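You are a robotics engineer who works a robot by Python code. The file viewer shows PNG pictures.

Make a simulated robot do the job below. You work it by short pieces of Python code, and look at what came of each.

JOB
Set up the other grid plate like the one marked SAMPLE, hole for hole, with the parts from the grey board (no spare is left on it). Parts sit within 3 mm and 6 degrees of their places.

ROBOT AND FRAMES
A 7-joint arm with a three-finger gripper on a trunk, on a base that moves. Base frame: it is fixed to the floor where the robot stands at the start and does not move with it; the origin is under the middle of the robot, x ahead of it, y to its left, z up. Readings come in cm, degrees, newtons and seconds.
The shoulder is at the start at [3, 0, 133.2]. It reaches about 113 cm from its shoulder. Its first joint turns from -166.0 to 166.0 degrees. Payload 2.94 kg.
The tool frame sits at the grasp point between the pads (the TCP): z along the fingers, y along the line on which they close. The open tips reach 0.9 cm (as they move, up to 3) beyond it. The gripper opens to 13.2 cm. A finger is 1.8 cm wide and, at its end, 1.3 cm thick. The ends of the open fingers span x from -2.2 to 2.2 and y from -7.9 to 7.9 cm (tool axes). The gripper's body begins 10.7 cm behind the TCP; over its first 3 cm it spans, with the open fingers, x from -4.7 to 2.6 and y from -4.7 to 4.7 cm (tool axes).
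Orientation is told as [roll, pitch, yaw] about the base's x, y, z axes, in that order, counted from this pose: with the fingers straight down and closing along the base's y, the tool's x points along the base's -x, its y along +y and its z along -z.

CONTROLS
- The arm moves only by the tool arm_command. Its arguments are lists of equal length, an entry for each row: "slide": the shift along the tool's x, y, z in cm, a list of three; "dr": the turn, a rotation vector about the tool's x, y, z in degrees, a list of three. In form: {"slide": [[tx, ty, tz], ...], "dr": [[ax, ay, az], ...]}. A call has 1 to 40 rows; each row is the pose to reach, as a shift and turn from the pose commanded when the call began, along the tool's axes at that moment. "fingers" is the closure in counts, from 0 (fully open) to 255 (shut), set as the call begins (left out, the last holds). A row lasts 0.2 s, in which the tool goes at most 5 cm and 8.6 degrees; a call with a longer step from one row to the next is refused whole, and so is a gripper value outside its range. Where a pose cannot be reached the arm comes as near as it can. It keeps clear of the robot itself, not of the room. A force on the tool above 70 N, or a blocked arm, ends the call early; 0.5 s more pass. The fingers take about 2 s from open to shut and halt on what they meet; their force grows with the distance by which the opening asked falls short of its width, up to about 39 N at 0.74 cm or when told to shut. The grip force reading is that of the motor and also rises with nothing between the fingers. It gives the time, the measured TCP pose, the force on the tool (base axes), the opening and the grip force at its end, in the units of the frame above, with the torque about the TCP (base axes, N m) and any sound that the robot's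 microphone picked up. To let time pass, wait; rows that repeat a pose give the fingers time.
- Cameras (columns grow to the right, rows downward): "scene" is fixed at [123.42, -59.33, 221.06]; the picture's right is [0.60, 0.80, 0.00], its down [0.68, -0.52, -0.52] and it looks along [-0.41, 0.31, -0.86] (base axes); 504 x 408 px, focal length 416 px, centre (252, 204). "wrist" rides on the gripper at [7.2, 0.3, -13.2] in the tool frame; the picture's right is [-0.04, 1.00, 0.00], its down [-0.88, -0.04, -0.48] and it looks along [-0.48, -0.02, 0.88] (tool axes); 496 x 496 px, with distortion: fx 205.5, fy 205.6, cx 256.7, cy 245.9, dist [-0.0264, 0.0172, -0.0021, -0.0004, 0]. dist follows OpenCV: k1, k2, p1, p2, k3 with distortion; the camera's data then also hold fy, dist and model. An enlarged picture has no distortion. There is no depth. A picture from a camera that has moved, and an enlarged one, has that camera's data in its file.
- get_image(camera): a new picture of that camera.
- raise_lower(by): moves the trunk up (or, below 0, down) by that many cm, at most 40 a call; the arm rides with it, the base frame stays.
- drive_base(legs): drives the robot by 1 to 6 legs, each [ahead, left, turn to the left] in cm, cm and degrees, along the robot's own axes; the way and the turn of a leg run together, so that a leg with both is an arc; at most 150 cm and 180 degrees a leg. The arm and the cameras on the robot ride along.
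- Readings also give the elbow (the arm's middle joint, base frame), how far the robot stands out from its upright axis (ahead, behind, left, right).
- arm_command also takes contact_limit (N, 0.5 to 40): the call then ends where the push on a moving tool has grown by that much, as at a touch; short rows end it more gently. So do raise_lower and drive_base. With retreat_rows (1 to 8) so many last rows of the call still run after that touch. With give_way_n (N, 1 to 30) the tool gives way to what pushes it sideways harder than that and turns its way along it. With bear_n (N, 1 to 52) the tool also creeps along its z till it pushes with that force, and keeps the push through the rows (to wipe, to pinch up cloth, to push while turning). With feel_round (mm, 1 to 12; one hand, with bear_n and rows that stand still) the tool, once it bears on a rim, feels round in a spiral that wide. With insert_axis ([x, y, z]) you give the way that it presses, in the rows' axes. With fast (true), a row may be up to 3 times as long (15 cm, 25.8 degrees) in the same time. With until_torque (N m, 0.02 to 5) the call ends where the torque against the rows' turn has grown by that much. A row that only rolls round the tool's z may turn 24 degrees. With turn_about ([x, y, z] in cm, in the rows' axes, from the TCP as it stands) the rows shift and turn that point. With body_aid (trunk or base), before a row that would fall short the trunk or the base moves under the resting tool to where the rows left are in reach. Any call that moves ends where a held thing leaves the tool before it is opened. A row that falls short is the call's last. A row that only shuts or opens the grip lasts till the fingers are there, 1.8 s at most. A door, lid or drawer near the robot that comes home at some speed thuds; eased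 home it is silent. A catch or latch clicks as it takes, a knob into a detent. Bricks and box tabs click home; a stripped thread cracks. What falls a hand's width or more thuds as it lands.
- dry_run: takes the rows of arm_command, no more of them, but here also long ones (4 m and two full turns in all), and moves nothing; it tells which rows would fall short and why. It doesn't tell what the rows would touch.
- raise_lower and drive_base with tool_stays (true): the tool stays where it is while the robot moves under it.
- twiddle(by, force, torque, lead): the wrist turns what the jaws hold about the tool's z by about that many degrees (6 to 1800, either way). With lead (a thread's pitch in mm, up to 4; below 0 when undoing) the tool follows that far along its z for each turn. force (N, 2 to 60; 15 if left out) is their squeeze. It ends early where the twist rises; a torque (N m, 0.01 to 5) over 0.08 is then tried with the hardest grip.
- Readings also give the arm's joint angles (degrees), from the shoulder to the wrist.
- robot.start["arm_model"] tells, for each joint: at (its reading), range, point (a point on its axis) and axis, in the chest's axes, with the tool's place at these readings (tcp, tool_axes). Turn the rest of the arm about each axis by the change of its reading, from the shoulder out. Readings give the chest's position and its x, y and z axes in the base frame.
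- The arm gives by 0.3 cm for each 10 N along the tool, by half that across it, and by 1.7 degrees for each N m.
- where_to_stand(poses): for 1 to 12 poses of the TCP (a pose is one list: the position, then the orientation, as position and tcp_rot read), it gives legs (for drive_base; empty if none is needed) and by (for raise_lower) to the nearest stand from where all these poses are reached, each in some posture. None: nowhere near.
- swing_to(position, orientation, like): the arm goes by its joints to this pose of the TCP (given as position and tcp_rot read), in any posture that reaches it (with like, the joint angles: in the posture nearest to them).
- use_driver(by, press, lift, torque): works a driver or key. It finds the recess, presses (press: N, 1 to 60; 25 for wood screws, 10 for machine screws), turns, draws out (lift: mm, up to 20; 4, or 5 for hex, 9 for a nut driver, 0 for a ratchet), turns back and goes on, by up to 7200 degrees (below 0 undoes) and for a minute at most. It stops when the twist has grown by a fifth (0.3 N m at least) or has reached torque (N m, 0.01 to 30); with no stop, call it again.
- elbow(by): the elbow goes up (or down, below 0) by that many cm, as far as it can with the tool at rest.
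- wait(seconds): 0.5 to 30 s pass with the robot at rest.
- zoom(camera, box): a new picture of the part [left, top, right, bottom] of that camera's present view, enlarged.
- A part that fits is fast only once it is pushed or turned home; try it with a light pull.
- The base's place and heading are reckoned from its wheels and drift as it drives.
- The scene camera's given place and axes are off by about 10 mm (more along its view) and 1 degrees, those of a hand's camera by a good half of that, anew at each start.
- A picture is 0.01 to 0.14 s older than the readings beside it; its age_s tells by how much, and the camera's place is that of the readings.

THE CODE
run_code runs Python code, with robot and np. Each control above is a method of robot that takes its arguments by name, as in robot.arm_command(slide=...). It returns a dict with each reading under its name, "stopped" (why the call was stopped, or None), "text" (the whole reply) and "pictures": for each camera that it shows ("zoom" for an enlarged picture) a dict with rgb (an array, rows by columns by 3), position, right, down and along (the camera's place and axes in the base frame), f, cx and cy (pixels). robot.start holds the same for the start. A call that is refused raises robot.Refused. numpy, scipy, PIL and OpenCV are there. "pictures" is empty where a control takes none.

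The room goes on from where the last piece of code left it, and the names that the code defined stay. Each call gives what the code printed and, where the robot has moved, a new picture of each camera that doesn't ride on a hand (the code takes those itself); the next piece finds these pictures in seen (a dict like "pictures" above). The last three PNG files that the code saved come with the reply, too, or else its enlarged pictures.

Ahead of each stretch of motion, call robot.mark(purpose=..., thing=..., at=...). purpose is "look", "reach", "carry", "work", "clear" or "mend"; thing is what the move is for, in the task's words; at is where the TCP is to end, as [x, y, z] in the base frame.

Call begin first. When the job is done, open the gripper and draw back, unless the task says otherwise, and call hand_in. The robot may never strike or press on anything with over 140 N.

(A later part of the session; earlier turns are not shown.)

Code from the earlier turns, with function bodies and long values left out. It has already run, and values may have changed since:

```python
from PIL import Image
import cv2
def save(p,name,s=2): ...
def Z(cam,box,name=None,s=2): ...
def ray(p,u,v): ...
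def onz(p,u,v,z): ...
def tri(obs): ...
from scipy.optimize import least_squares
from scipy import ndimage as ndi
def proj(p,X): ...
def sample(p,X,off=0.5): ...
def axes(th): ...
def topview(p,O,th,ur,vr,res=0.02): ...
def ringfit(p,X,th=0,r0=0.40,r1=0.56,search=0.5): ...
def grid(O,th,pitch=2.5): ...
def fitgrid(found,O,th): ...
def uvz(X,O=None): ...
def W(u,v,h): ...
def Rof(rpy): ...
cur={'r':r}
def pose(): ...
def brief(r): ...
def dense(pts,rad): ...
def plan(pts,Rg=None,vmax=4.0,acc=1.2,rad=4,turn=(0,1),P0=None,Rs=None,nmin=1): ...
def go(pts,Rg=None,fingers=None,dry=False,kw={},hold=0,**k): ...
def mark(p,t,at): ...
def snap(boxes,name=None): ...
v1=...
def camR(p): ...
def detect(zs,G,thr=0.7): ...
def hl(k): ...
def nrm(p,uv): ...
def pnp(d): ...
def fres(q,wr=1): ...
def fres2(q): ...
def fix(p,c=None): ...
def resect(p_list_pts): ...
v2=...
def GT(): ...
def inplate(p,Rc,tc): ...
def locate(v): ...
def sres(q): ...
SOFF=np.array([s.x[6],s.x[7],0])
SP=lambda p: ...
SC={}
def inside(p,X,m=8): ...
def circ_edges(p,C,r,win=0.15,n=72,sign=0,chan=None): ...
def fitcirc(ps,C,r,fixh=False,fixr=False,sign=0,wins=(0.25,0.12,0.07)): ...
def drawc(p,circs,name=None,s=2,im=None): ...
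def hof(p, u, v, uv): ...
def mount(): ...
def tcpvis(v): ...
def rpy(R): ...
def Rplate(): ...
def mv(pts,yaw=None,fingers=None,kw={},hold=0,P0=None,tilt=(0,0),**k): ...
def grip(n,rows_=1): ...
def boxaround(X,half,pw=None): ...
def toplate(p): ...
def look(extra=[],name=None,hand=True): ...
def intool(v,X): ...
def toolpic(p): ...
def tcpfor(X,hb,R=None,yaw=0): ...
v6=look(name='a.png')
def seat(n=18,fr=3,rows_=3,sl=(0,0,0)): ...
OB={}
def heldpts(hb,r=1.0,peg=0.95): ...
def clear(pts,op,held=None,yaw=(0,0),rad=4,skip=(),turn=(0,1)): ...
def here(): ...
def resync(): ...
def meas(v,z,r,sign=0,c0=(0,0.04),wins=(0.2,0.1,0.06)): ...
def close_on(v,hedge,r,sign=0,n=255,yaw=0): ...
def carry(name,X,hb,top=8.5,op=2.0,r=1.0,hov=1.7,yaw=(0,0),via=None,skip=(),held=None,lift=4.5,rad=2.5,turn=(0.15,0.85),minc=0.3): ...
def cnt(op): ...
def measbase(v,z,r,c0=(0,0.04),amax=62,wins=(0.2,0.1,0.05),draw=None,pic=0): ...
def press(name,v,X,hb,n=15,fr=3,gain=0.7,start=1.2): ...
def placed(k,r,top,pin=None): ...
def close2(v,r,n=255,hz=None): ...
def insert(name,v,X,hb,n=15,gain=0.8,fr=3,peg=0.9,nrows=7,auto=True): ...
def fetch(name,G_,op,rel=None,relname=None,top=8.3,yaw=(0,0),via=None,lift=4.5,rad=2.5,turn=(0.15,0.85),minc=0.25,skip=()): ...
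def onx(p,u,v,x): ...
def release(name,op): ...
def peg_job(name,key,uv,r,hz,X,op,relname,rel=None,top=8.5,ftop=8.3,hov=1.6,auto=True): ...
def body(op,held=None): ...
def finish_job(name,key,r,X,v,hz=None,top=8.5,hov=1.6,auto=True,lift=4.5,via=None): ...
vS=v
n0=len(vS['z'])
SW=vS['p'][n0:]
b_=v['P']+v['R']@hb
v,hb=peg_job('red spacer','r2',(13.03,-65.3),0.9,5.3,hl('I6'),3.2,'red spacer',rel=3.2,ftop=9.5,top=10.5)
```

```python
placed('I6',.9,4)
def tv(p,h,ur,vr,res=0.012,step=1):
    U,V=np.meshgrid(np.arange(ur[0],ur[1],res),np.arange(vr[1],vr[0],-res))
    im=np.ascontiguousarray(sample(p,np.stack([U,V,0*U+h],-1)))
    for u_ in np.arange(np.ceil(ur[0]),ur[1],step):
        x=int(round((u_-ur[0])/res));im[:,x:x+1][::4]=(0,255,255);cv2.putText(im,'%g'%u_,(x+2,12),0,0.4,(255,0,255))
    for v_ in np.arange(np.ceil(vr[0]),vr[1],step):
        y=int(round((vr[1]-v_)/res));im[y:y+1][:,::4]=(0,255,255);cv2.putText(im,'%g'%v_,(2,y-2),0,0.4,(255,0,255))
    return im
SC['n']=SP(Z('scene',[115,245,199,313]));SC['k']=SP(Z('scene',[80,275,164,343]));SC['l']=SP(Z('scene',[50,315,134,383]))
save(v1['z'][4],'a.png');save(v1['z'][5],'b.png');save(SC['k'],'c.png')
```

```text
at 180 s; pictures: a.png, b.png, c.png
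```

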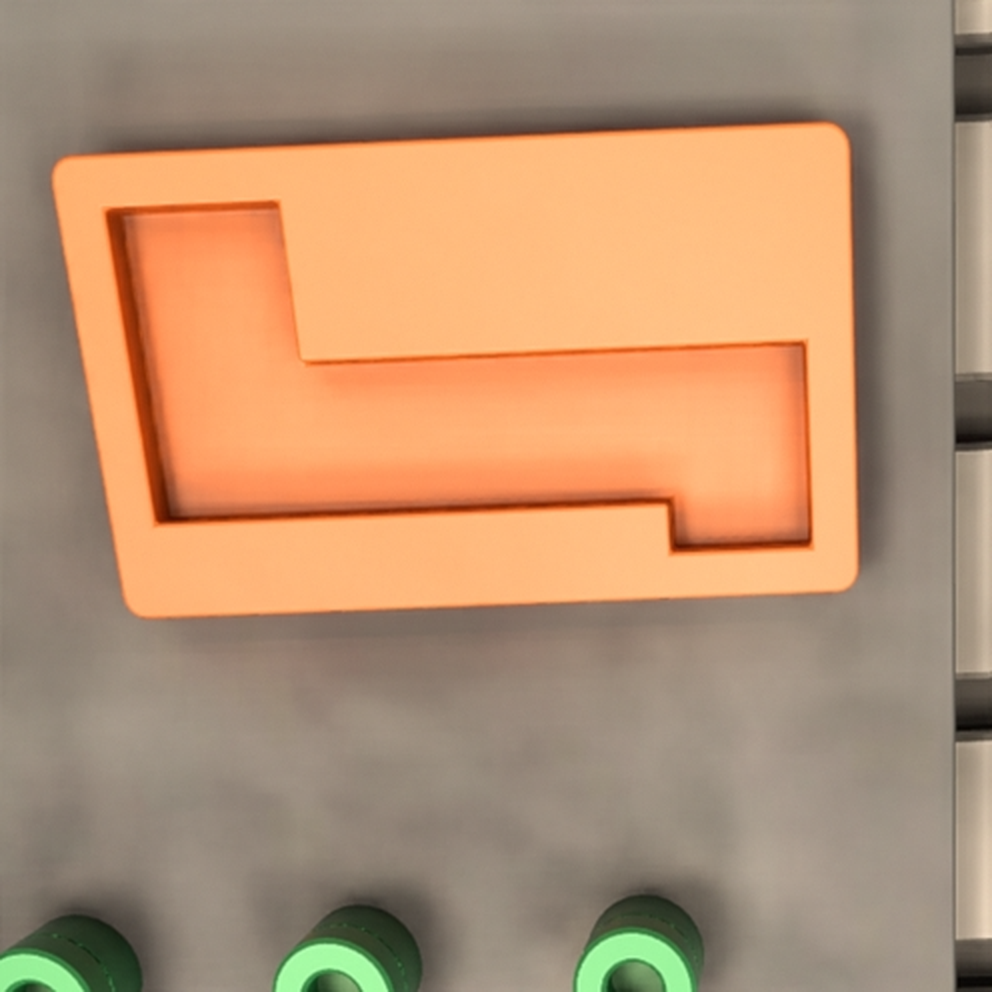

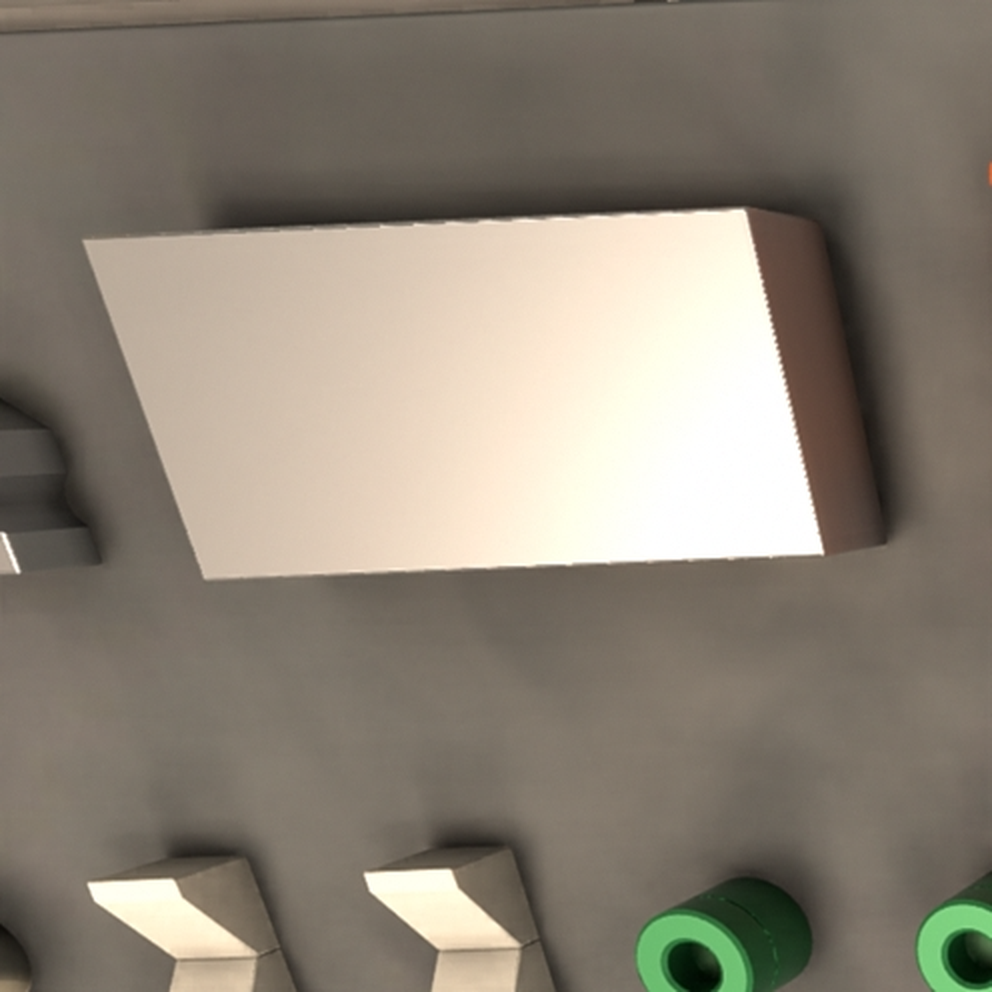

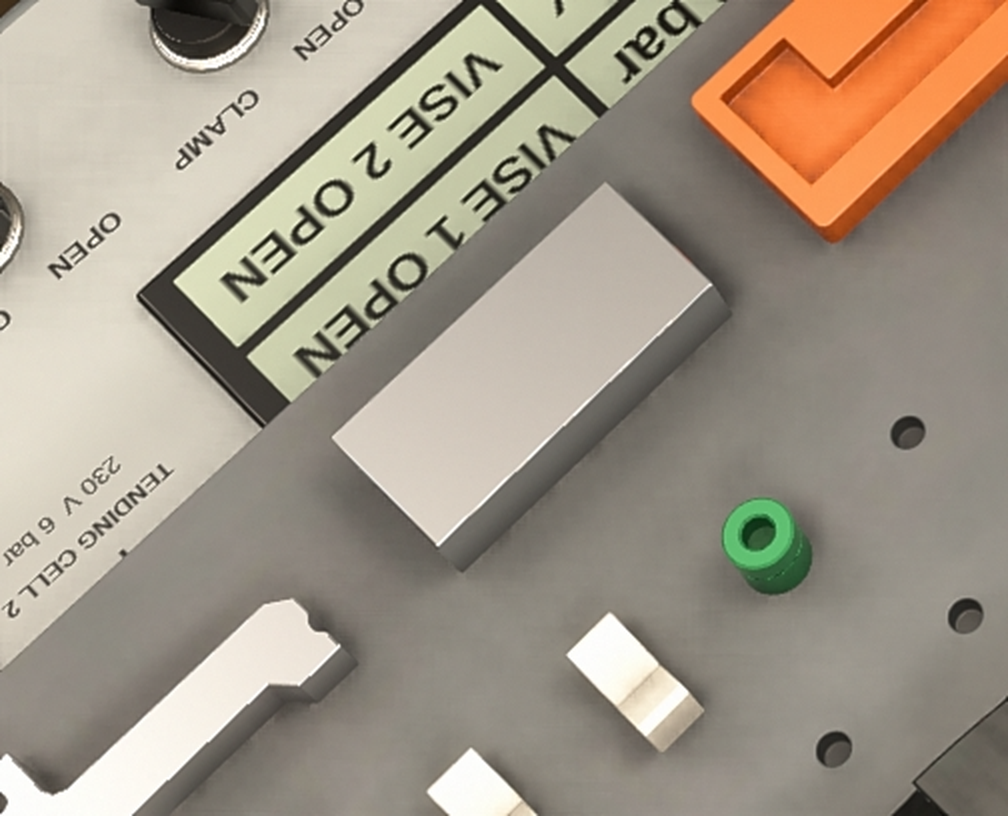

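```python
def T2(*obs):
    X_,e_=tri([(p,u/2,v/2) for p,u,v in obs]);return X_.round(2),round(float(max(e_)),3)
k5=v1['p'][5];k4=v1['p'][4]
print('block',T2((k5,83,240),(SC['k'],332,437)),T2((k5,747,208),(SC['k'],605,183)),T2((k5,823,554),(SC['k'],712,285)),T2((k5,204,579),(SC['k'],440,545)),'bottom',T2((k5,886,543),(SC['k'],732,313)))
print('pocket',T2((k4,105,208),(SC['k'],718,97)),T2((k4,280,200),(SC['k'],785,36)),T2((k4,302,358),(SC['k'],830,77)),T2((k4,156,524),(SC['k'],812,186)))
hN=1.7
for pt in ((105,208),(280,200),(302,358),(808,339),(813,548),(671,553),(667,504),(156,524),(400,143),(853,350),(500,605),(90,390)): print(pt,onz(k4,pt[0]/2,pt[1]/2,hN).round(2))
save(SW[0],'a.png');save(SW[2],'b.png');save(SW[3],'c.png')
```

```text
block (array([ -1.4 , -50.95,   2.67]), 0.003) (array([ -1.45, -42.06,   2.56]), 0.001) (array([  2.71, -42.04,   2.61]), 0.013) (array([  2.74, -50.93,   2.67]), 0.038) bottom (array([  2.71, -42.  ,   0.29]), 0.003)
pocket (array([ -1.48, -38.47,   1.58]), 0.012) (array([ -1.46, -36.19,   1.58]), 0.013) (array([  0.29, -36.17,   1.58]), 0.014) (array([  2.18, -38.47,   1.52]), 0.011)
(105, 208) [ -1.46 -38.42   1.7 ]
(280, 200) [ -1.46 -36.17   1.7 ]
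(302, 358) [  0.29 -36.15   1.7 ]
(808, 339) [  0.31 -29.5    1.7 ]
(813, 548) [  2.78 -29.52   1.7 ]
(671, 553) [  2.77 -31.46   1.7 ]
(667, 504) [  2.17 -31.47   1.7 ]
(156, 524) [  2.17 -38.43   1.7 ]
(400, 143) [ -2.01 -34.57   1.7 ]
(853, 350) [  0.46 -28.92   1.7 ]
(500, 605) [  3.33 -33.86   1.7 ]
(90, 390) [  0.55 -39.02   1.7 ]
at 180 s; pictures: a.png, b.png, c.png
```

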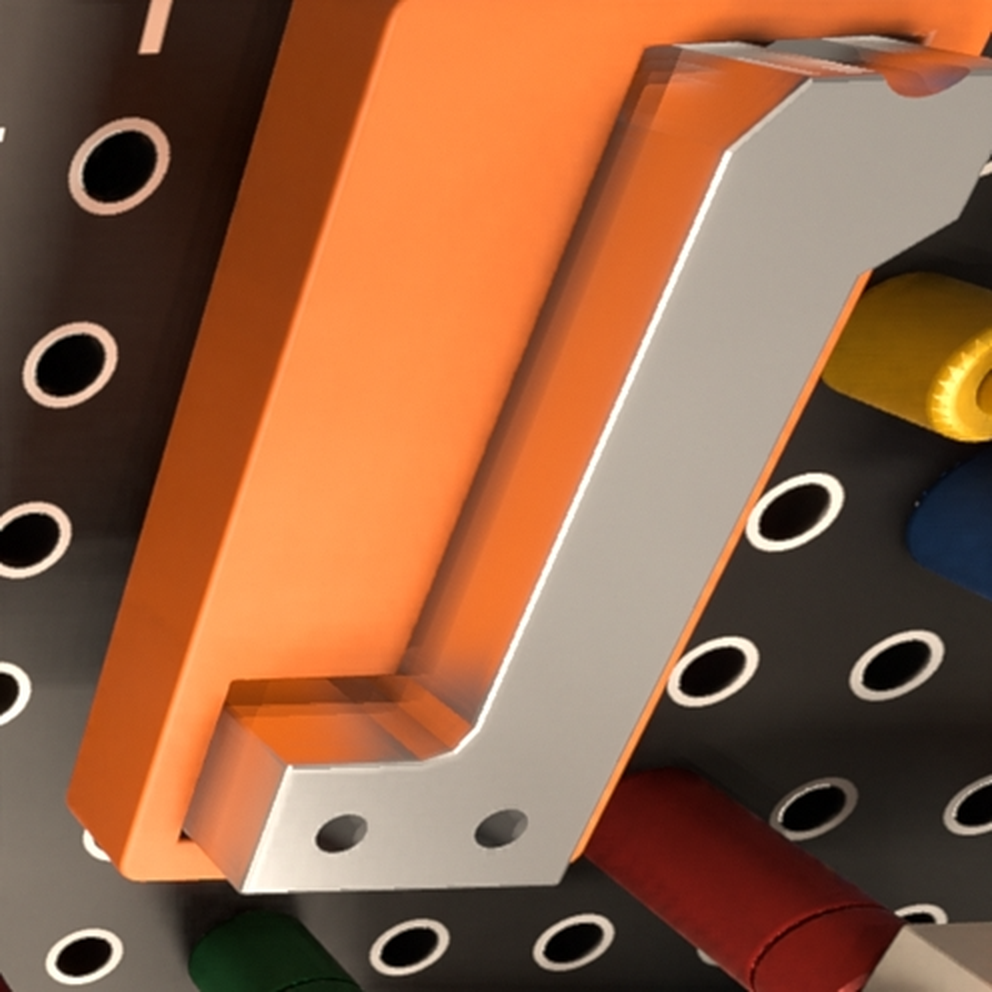

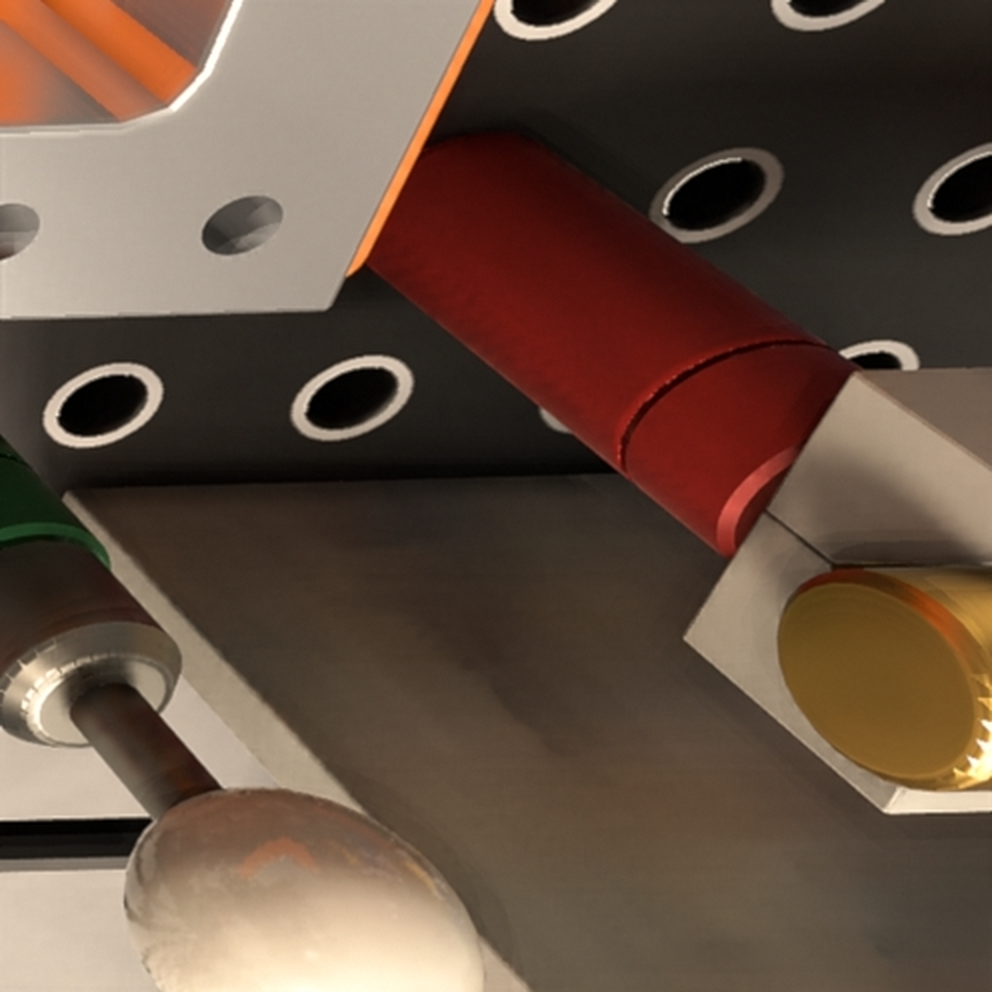

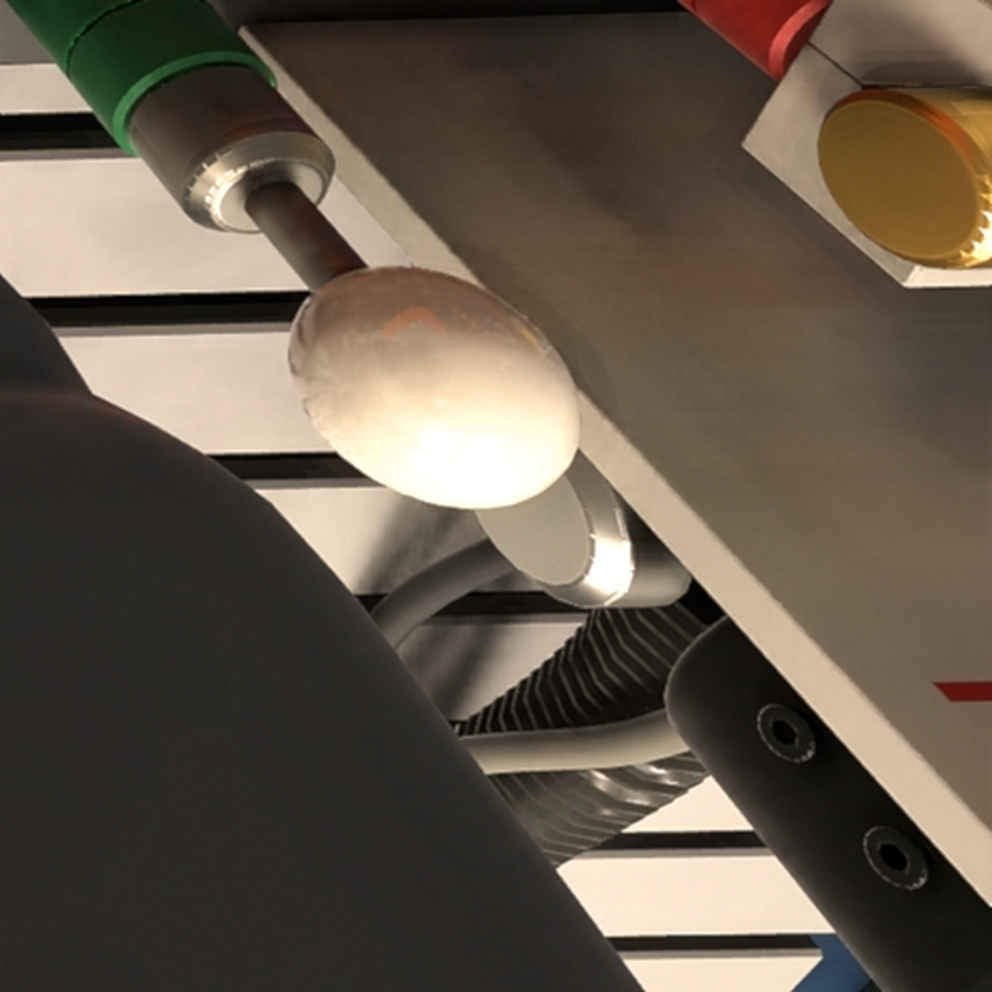

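```python
S_=SC['sa'];s6=v6['p'][-3]
def TS(*obs):
    X_,e_=T2(*obs);return (X_-SOFF).round(2),e_
print('lever holes',TS((S_,290,484),(SW[0],341,833),(s6,340,906)),TS((S_,327,448),(SW[0],501,828),(s6,481,901)))
print('lever corners',TS((S_,298,517),(SW[0],245,892),(s6,253,960)),TS((S_,368,447),(SW[0],558,883),(s6,535,951)),TS((S_,250,485),(SW[0],291,767),(s6,297,849)))
for pt in ((600,177),(280,560),(160,946)): print('nest top edge',(onz(s6,pt[0]/2,pt[1]/2,3.9)-SOFF).round(2))
for pt in ((100,320),(170,470),(350,505),(290,352)): print('nest top edge sc',(onz(S_,pt[0]/2,pt[1]/2,3.9)-SOFF).round(2))
print('pocket corner',TS((S_,237,497),(SW[0],180,840),(s6,192,910)))
for pt in ((345,205),(530,31),(632,101),(449,273)): print('block top',(onz(S_,pt[0]/2,pt[1]/2,4.4)-SOFF).round(3))
print('shaft end centre',TS((S_,553,388),(SW[2],877,683)))
im=tv(S_,5.85,(7,13),(18,33),0.016);Image.fromarray(im).save('a.png')
im=tv(SC['l'],1.4,(-4,8.5),(-71.5,-65),0.013);Image.fromarray(im).save('b.png')
save(v1['z'][6],'c.png')
```

```text
lever holes (array([  6.05, -18.71,   4.97]), 0.017) (array([  6.04, -17.02,   4.97]), 0.019)
lever corners (array([  6.95, -19.42,   4.88]), 0.027) (array([  6.88, -16.11,   4.95]), 0.063) (array([  5.17, -19.48,   4.93]), 0.017)
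nest top edge [ -2.58 -18.11   3.9 ]
nest top edge [  1.75 -20.05   3.9 ]
nest top edge [  7.54 -19.9    3.9 ]
nest top edge sc [ -2.51 -17.47   3.9 ]
nest top edge sc [  2.64 -20.15   3.9 ]
nest top edge sc [  7.43 -17.54   3.9 ]
nest top edge sc [  2.54 -14.54   3.9 ]
pocket corner (array([  5.56, -20.76,   5.59]), 0.313)
block top [ 0.468 -9.529  4.4  ]
block top [ 0.446 -0.502  4.4  ]
block top [ 4.544 -0.531  4.4  ]
block top [ 4.469 -9.381  4.4  ]
shaft end centre (array([ 10.02, -11.44,   5.81]), 0.042)
at 180 s; pictures: a.png, b.png, c.png
```

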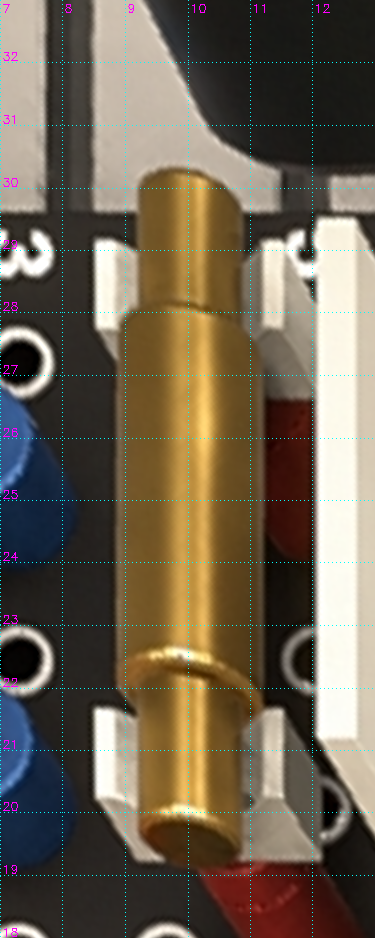

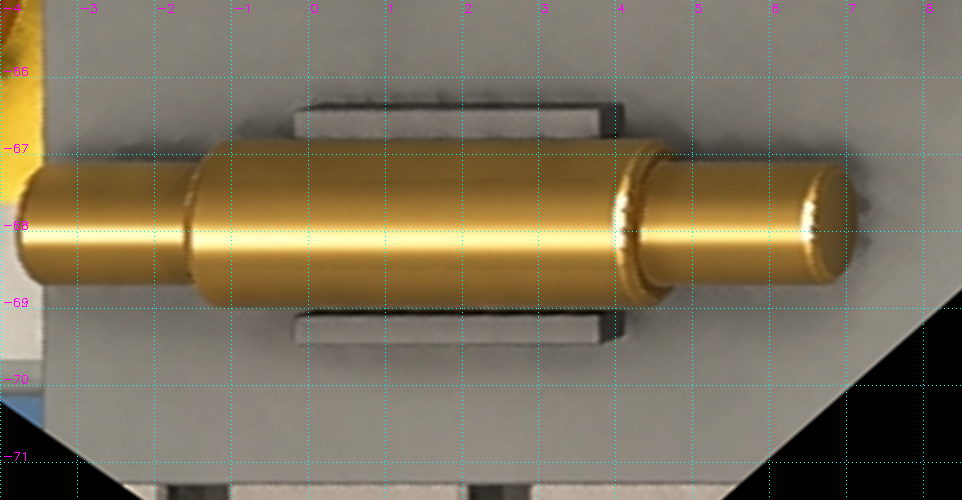

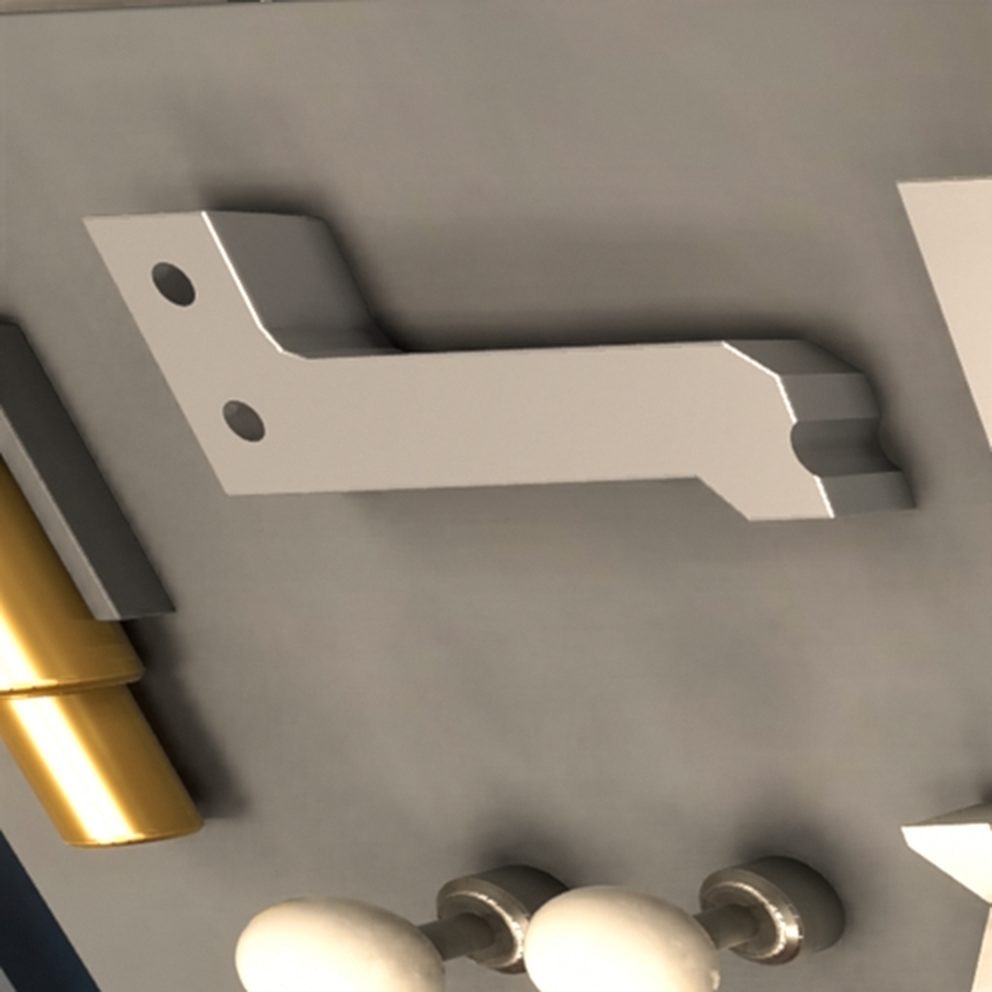

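```python
def rot2(t):
    c,s=np.cos(np.radians(t)),np.sin(np.radians(t));return np.array([[c,-s],[s,c]])
def seg_edges(p,A,B,z,win,trim=0.25):
    L=np.linalg.norm(B-A);d=(B-A)/L;n=np.array([d[1],-d[0]]);t=np.arange(min(trim,L*0.3),L-min(trim,L*0.3)+1e-6,0.1)
    dd=np.arange(-win,win+1e-6,0.005);X2=A+t[:,None,None]*d+dd[None,:,None]*n
    X=np.concatenate([X2,np.full(X2.shape[:2]+(1,),z)],-1)
    im=sample(p,X).astype(float);g=ndi.gaussian_filter1d(im,3,axis=1,order=1,mode='nearest');m=np.linalg.norm(g,axis=2)
    j=m.argmax(1);ok=(j>1)&(j<len(dd)-2)&inside(p,X).all(1)&(m.max(1)>0.8)
    return X2[np.arange(len(t)),j][ok]
def fitpoly(ps,segs,q0,z,flip=False,wins=(0.3,0.12,0.06),draw=None,verbose=True):
    """segs in object axes (seen from above); flip: frame is the tool's (x mirrored)"""
    M=np.diag([-1.,1]) if flip else np.eye(2);q=np.array(q0,float)
    tf=lambda q,P:q[:2]+M@rot2(q[2])@np.array(P,float)
    for win in wins:
        E=[(i,np.concatenate([seg_edges(p,tf(q,A),tf(q,B),z,win) for p in ps])) for i,(A,B) in enumerate(segs)]
        def res(x):
            o=[]
            for i,Y in E:
                A,B=tf(x,segs[i][0]),tf(x,segs[i][1]);d=(B-A)/np.linalg.norm(B-A);o.append((Y-A)@np.array([d[1],-d[0]]))
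            return np.concatenate(o)
        s=least_squares(res,q,loss='cauchy',f_scale=0.015);q=s.x
    if verbose: print('  poly',q.round(3),'res %.3f n %d'%(np.median(abs(s.fun)),len(s.fun)))
    if draw:
        im=cv2.resize(ps[0]['rgb'],None,fx=2,fy=2,interpolation=cv2.INTER_CUBIC)
        for A,B in segs:
            for t in np.linspace(0,1,max(3,int(np.linalg.norm(np.subtract(A,B))/0.15))):
                x=proj(ps[0],np.r_[tf(q,np.array(A)*(1-t)+np.array(B)*t),z])*2-0.5
                if abs(x).max()<5000: cv2.circle(im,(int(round(x[0])),int(round(x[1]))),1,(255,0,255),-1)
        Image.fromarray(im).save(draw)
    return q
def closed(P): return [(np.array(P[i]),np.array(P[(i+1)%len(P)])) for i in range(len(P))]
def refine(p,segs,z,win=0.1):
    out=[]
    for A,B in segs:
        Y=seg_edges(p,A,B,z,win);d=(B-A)/np.linalg.norm(B-A);n=np.array([d[1],-d[0]]);o=np.median((Y-A)@n) if len(Y) else 0
        out.append((A+o*n,B+o*n))
    return out
pk=[onz(k4,u/2,v_/2,1.6)[:2] for u,v_ in ((105,208),(280,200),(302,358),(808,339),(813,548),(671,553),(667,504),(156,524))]
outer=refine(k4,closed([(-2.02,-39.05),(3.34,-39.05),(3.34,-28.93),(-2.02,-28.93)]),1.55);print(np.round(outer,3).tolist())
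NC=np.array([(outer[1][0][0]+outer[3][0][0])/2,(outer[0][0][1]+outer[2][0][1])/2]);print('nest centre',NC)
NEST=[(A-NC,B-NC) for A,B in outer+refine(k4,closed(pk),1.6,0.06)]
print(np.round(NEST,2).tolist())
fitpoly([v2['p'][12]],NEST,[*NC,0],1.58,draw='a.png')
k6=v1['p'][6]
print('lever',T2((k6,173,284),(SC['l'],356,324)),T2((k6,244,421),(SC['l'],399,371)),T2((k6,83,217),(SC['l'],310,328)),T2((k6,228,494),(SC['l'],398,423)))
B_=onz(k6,176/2,610/2,0.2);print('rail foot',B_,hof(k6,112/2,618/2,B_[:2]))
fitpoly([S_],NEST[:4],[2.5,31-17.5,90],3.88,draw='b.png')
```

```text
[[[-2.02, -39.085], [3.34, -39.085]], [[3.34, -39.05], [3.34, -28.93]], [[3.34, -28.91], [-2.02, -28.91]], [[-2.04, -28.93], [-2.04, -39.05]]]
nest centre [  0.65   -33.9975]
[[[-2.67, -5.09], [2.69, -5.09]], [[2.69, -5.05], [2.69, 5.07]], [[2.69, 5.09], [-2.67, 5.09]], [[-2.69, 5.07], [-2.69, -5.05]], [[-2.12, -4.45], [-2.12, -2.2]], [[-2.12, -2.2], [-0.36, -2.18]], [[-0.34, -2.18], [-0.31, 4.49]], [[-0.34, 4.49], [2.13, 4.47]], [[2.13, 4.48], [2.12, 2.53]], [[2.13, 2.53], [1.53, 2.52]], [[1.53, 2.52], [1.52, -4.46]], [[1.52, -4.47], [-2.12, -4.46]]]
  poly [  0.666 -33.99    0.029] res 0.010 n 520
lever (array([ -0.67, -62.08,   1.94]), 0.002) (array([  1.03, -62.08,   1.94]), 0.007) (array([ -1.47, -62.89,   1.88]), 0.022) (array([  1.97, -62.85,   1.93]), 0.02)
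rail foot [  3.5984087  -66.48143983   0.2       ] [  3.604 -66.481   1.157]
  poly [ 2.504 13.493 90.025] res 0.010 n 292
at 180 s; pictures: a.png, b.png
```

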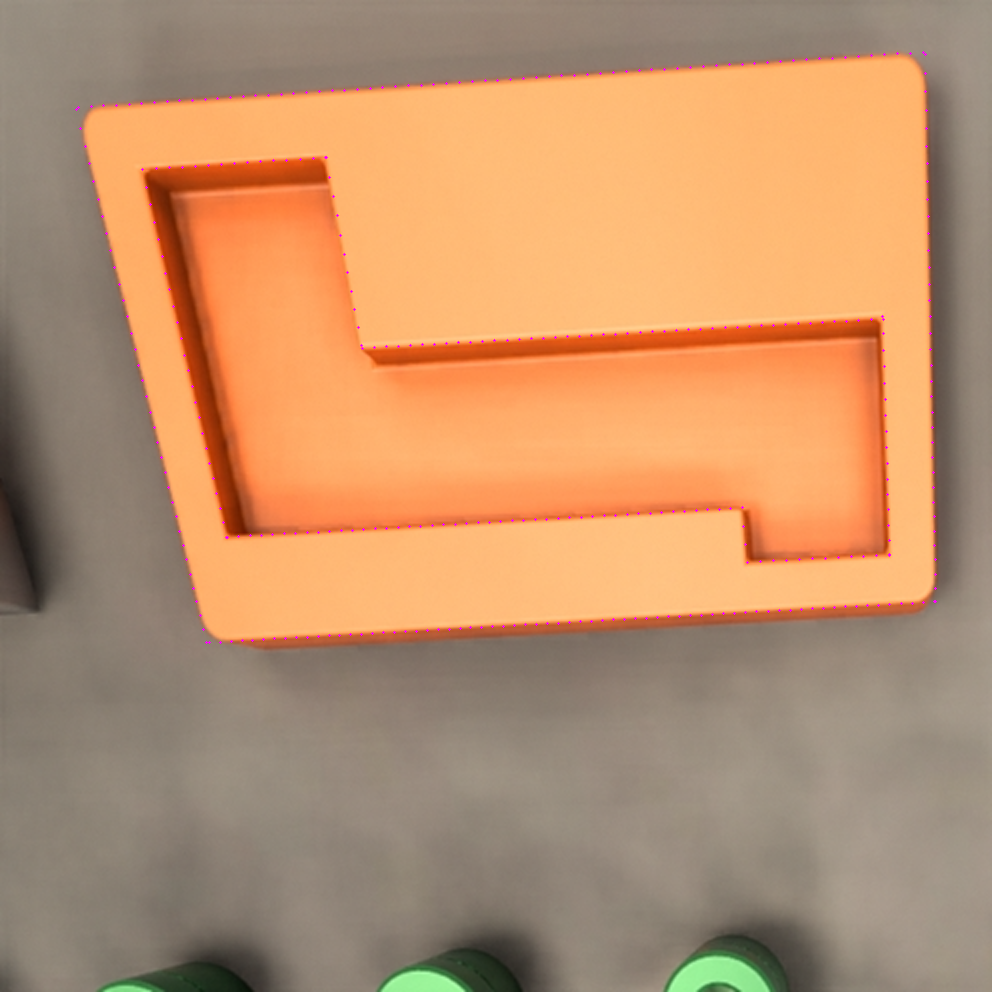

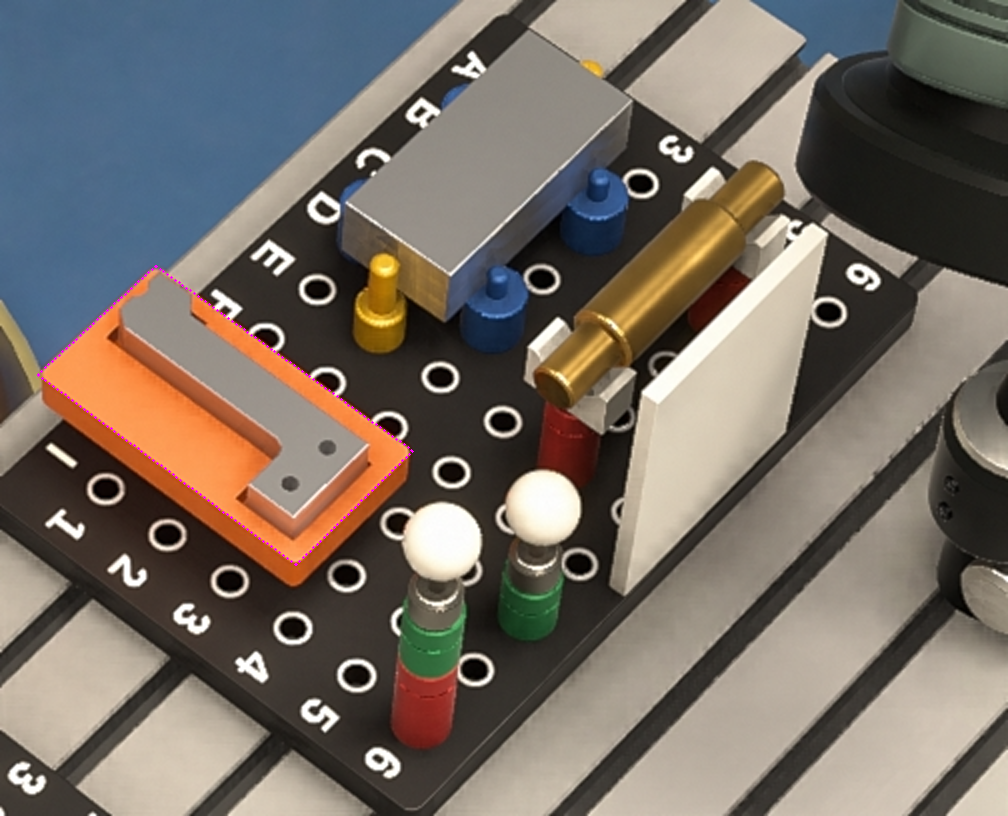

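```python
def tipz(op): return 2.95-(6.2-np.sqrt(6.2**2-(op/2-2.0)**2))
_body=body
def body(op,held=None):
    B=_body(op,None).copy();B[:,2]+=tipz(op)-2.9
    return B if held is None else np.concatenate([B,np.array(held)])
def cnt(op): return int(round(np.interp(op,[0,1.5,2.96,3.58,13.22],[255,227,198,185,0])))
def release_lift(name,op,lift,nwait=4):
    F=cur['r']['contact_force'];up=max(0,F[2])*0.04;P_=here()
    zs=[up]*nwait+list(up+lift*(0.5-0.5*np.cos(np.linspace(0,np.pi,max(4,int(lift/1.1))+1)[1:])))
    mark('clear',name,W(*(P_+[0,0,lift])))
    r=robot.arm_command(slide=[[0,0,-round(float(z),3)] for z in zs],dr=[[0,0,0]]*len(zs),fingers=cnt(op));cur['r']=r;brief(r)
    return look(name='c.png')
OB['nest']=(0.655,-34,2.69,5.09,1.6,0);OB['block']=(0.645,-46.5,2.08,4.45,2.62,0);OB['lever']=(0.5,-58.5,2.0,4.4,1.95,0);OB['shaft']=(1.63,-67.95,5.2,1.5,2.5,0)
release_lift('red spacer',3.0,3.5)
fetch('orange nest',[0.655,-34.0,3.5],6.7,top=9.0,lift=0.5,yaw=(0,-90),turn=(0.02,0.75))
v=look(extra=[[170,140,350,320]],name='a.png');save(v['z'][1],'a.png')
qn=fitpoly([toolpic(v['z'][1])],NEST,[0,0,90],v['P'][2]-1.58,flip=True,draw='b.png')
```

```text
t 182.3 pos [74.72, -36.24, 99.64] uvh [ 12.59 -20.12   8.4 ] rot [0.0, 0.0, 10.4] F [0.4, 0.6, 0.2] T [0.03, 0.0, -0.02] open 2.98 grip 0.0 stop None
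    ["joints allow a turn about the tool's z of: [160.0, -180.0]"]
vis 30 rms 0.007 tcp [ 12.537 -20.125   8.442] rpy [ 0.13  0.07 -0.12] vis-read [-0.051 -0.005  0.039]
  clearance [(0.66, 'nest'), (2.13, 'I6'), (3.07, 'G6'), (4.8, 'E5')]
t 188.1 pos [65.58, -52.22, 94.79] uvh [  0.69 -34.16   3.55] rot [0.1, 0.2, -79.5] F [0.5, 0.6, 0.4] T [-0.01, -0.02, 0.02] open 6.76 grip 0.1 stop None
    ["joints allow a turn about the tool's z of: [80.0, -260.0]"]
no grid in view
  poly [ 0.052 -0.037 89.996] res 0.005 n 520
at 188 s; pictures: scene, c.png, a.png, b.png
```

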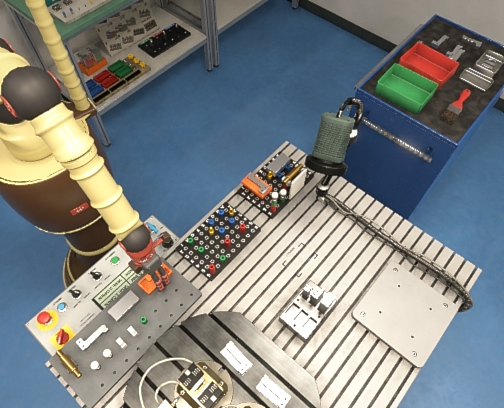

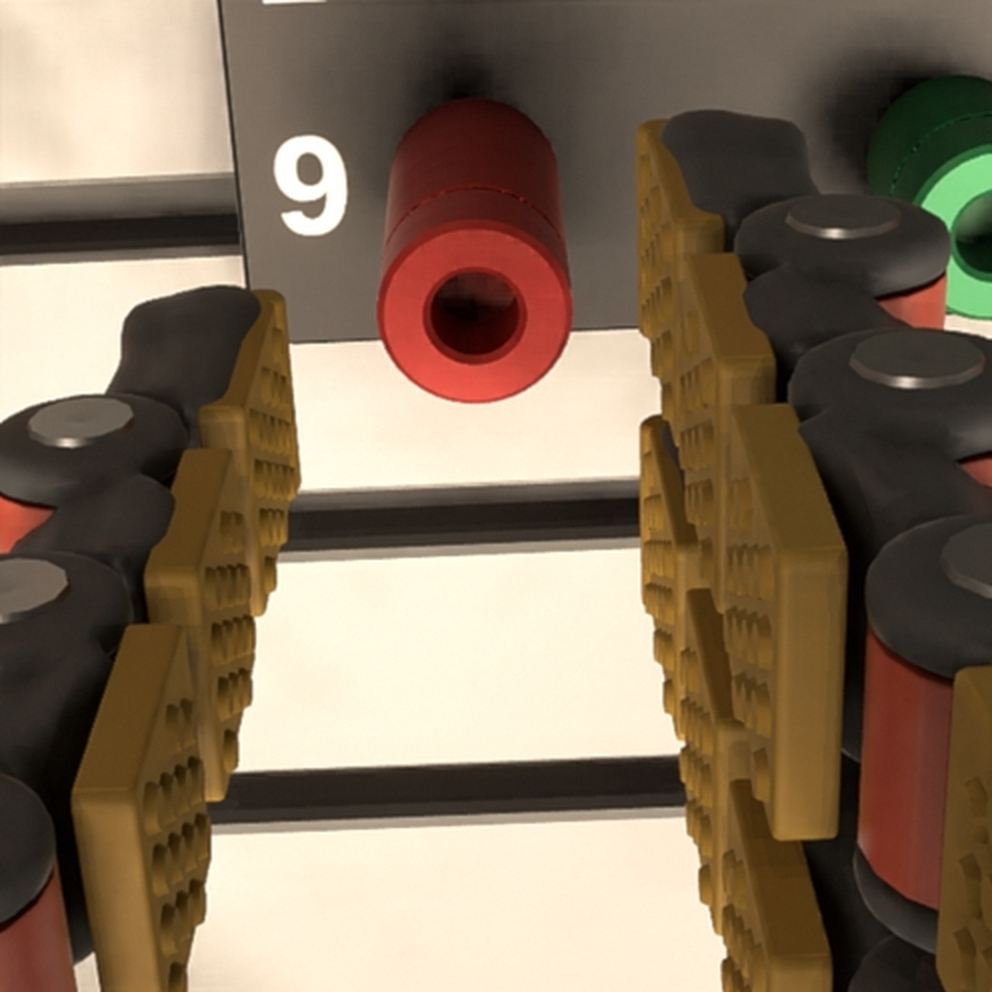

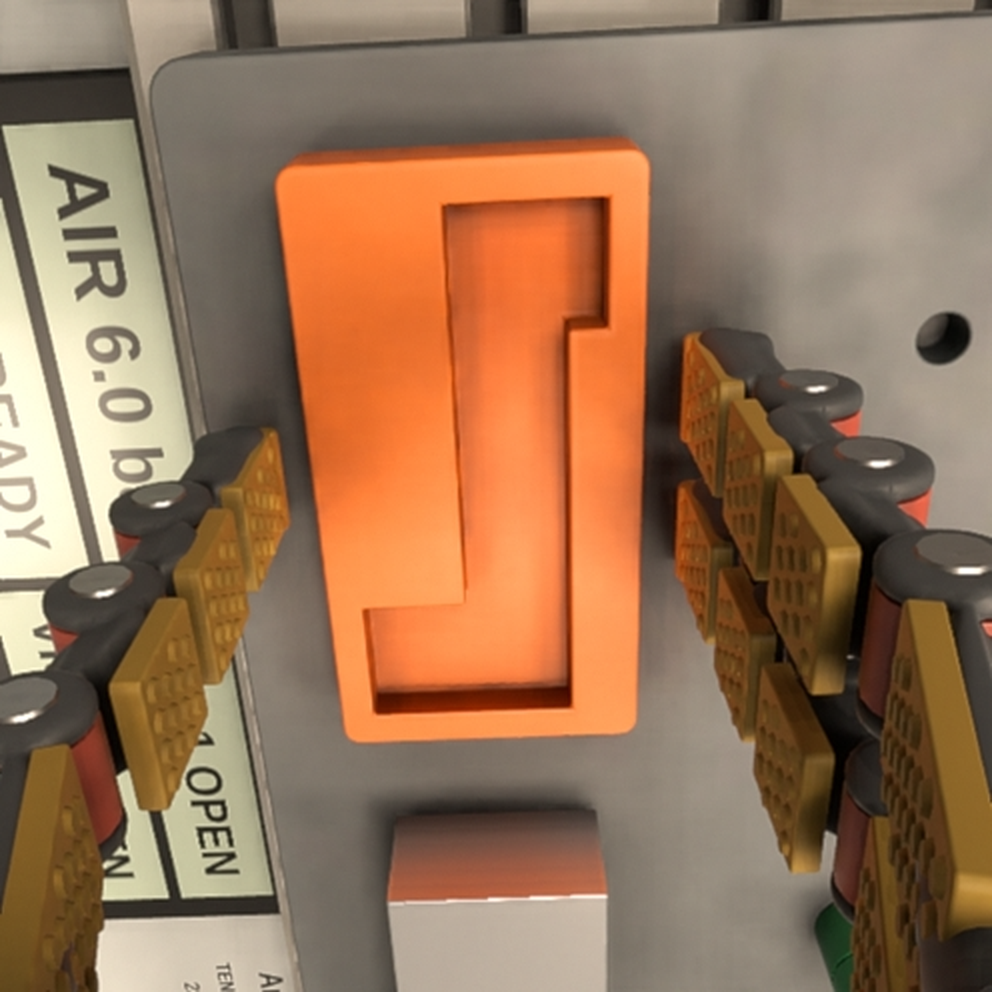

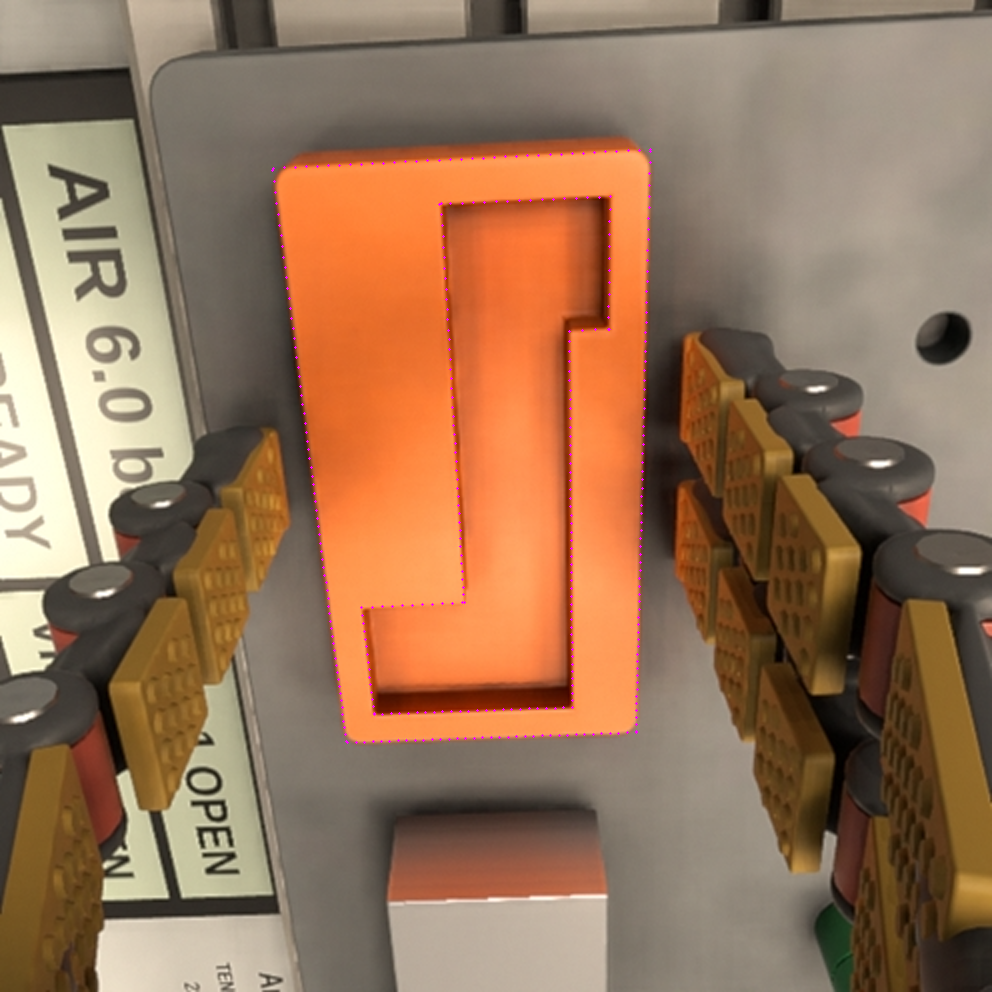

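```python
grip(255)
v=look(extra=[[170,140,350,320]]);zn=v['P'][2]-1.58
qn=fitpoly([toolpic(v['z'][1])],NEST,qn,zn,flip=True)
hb=np.array([qn[0],qn[1],zn+1.38])
def boxpts(hb,hx,hy,pegs=()):
    o=[(hb[0]+x,hb[1]+y,hb[2]) for x in np.linspace(-hx,hx,int(hx*4)+2) for y in np.linspace(-hy,hy,int(hy*4)+2)]
    return o+[(hb[0]+x,hb[1]+y,hb[2]+0.95) for x,y in pegs]
OB.pop('nest')
carry('orange nest',hl('H2')+[0,0,2.5],hb,op=5.4,top=9.3,hov=1.6,yaw=(-90,0),held=boxpts(hb,5.1,2.7,[(2.5,0),(-2.5,0)]),turn=(0.2,0.88))
v=look(extra=[[170,140,350,320]])
qn=fitpoly([toolpic(v['z'][1])],NEST,qn,zn,flip=True,draw='b.png');hb[:2]=qn[:2]
print('base',v['P']+v['R']@hb,'yaw',rpy(v['R'])[2]+qn[2]);save(v['w'],'c.png')
sg=Z('scene',[150,205,234,273],'a.png')
```

```text
t 189.8 pos [65.66, -52.08, 94.72] uvh [  0.79 -34.04   3.48] rot [-0.1, 0.1, -79.5] F [0.7, -0.1, 3.0] T [0.08, 0.06, -0.03] open 5.37 grip 37.5 stop None
    ['mean force: [-0.21, 0.0, 1.41]', "joints allow a turn about the tool's z of: [80.0, -260.0]"]
no grid in view
  poly [ 0.083 -0.001 90.029] res 0.015 n 520
  clearance [(0.76, 'H1'), (0.76, 'H3'), (2.99, 'block'), (3.11, 'E2p')]
t 195.2 pos [64.27, -35.5, 98.6] uvh [  2.45 -17.49   7.36] rot [-0.1, 0.0, 10.4] F [-0.4, 0.4, -1.2] T [0.05, -0.01, 0.0] open 5.37 grip 37.4 stop None
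    ["joints allow a turn about the tool's z of: [150.0, -180.0]"]
vis 8 rms 0.002 tcp [  2.415 -17.452   7.44 ] rpy [-0.06  0.03 -0.1 ] vis-read [-0.033  0.033  0.078]
  poly [ 0.078 -0.006 90.026] res 0.014 n 520
base [  2.33495518 -17.46101593   4.15756667] yaw 89.92946415878167
at 195 s; pictures: scene, b.png, c.png, a.png
```

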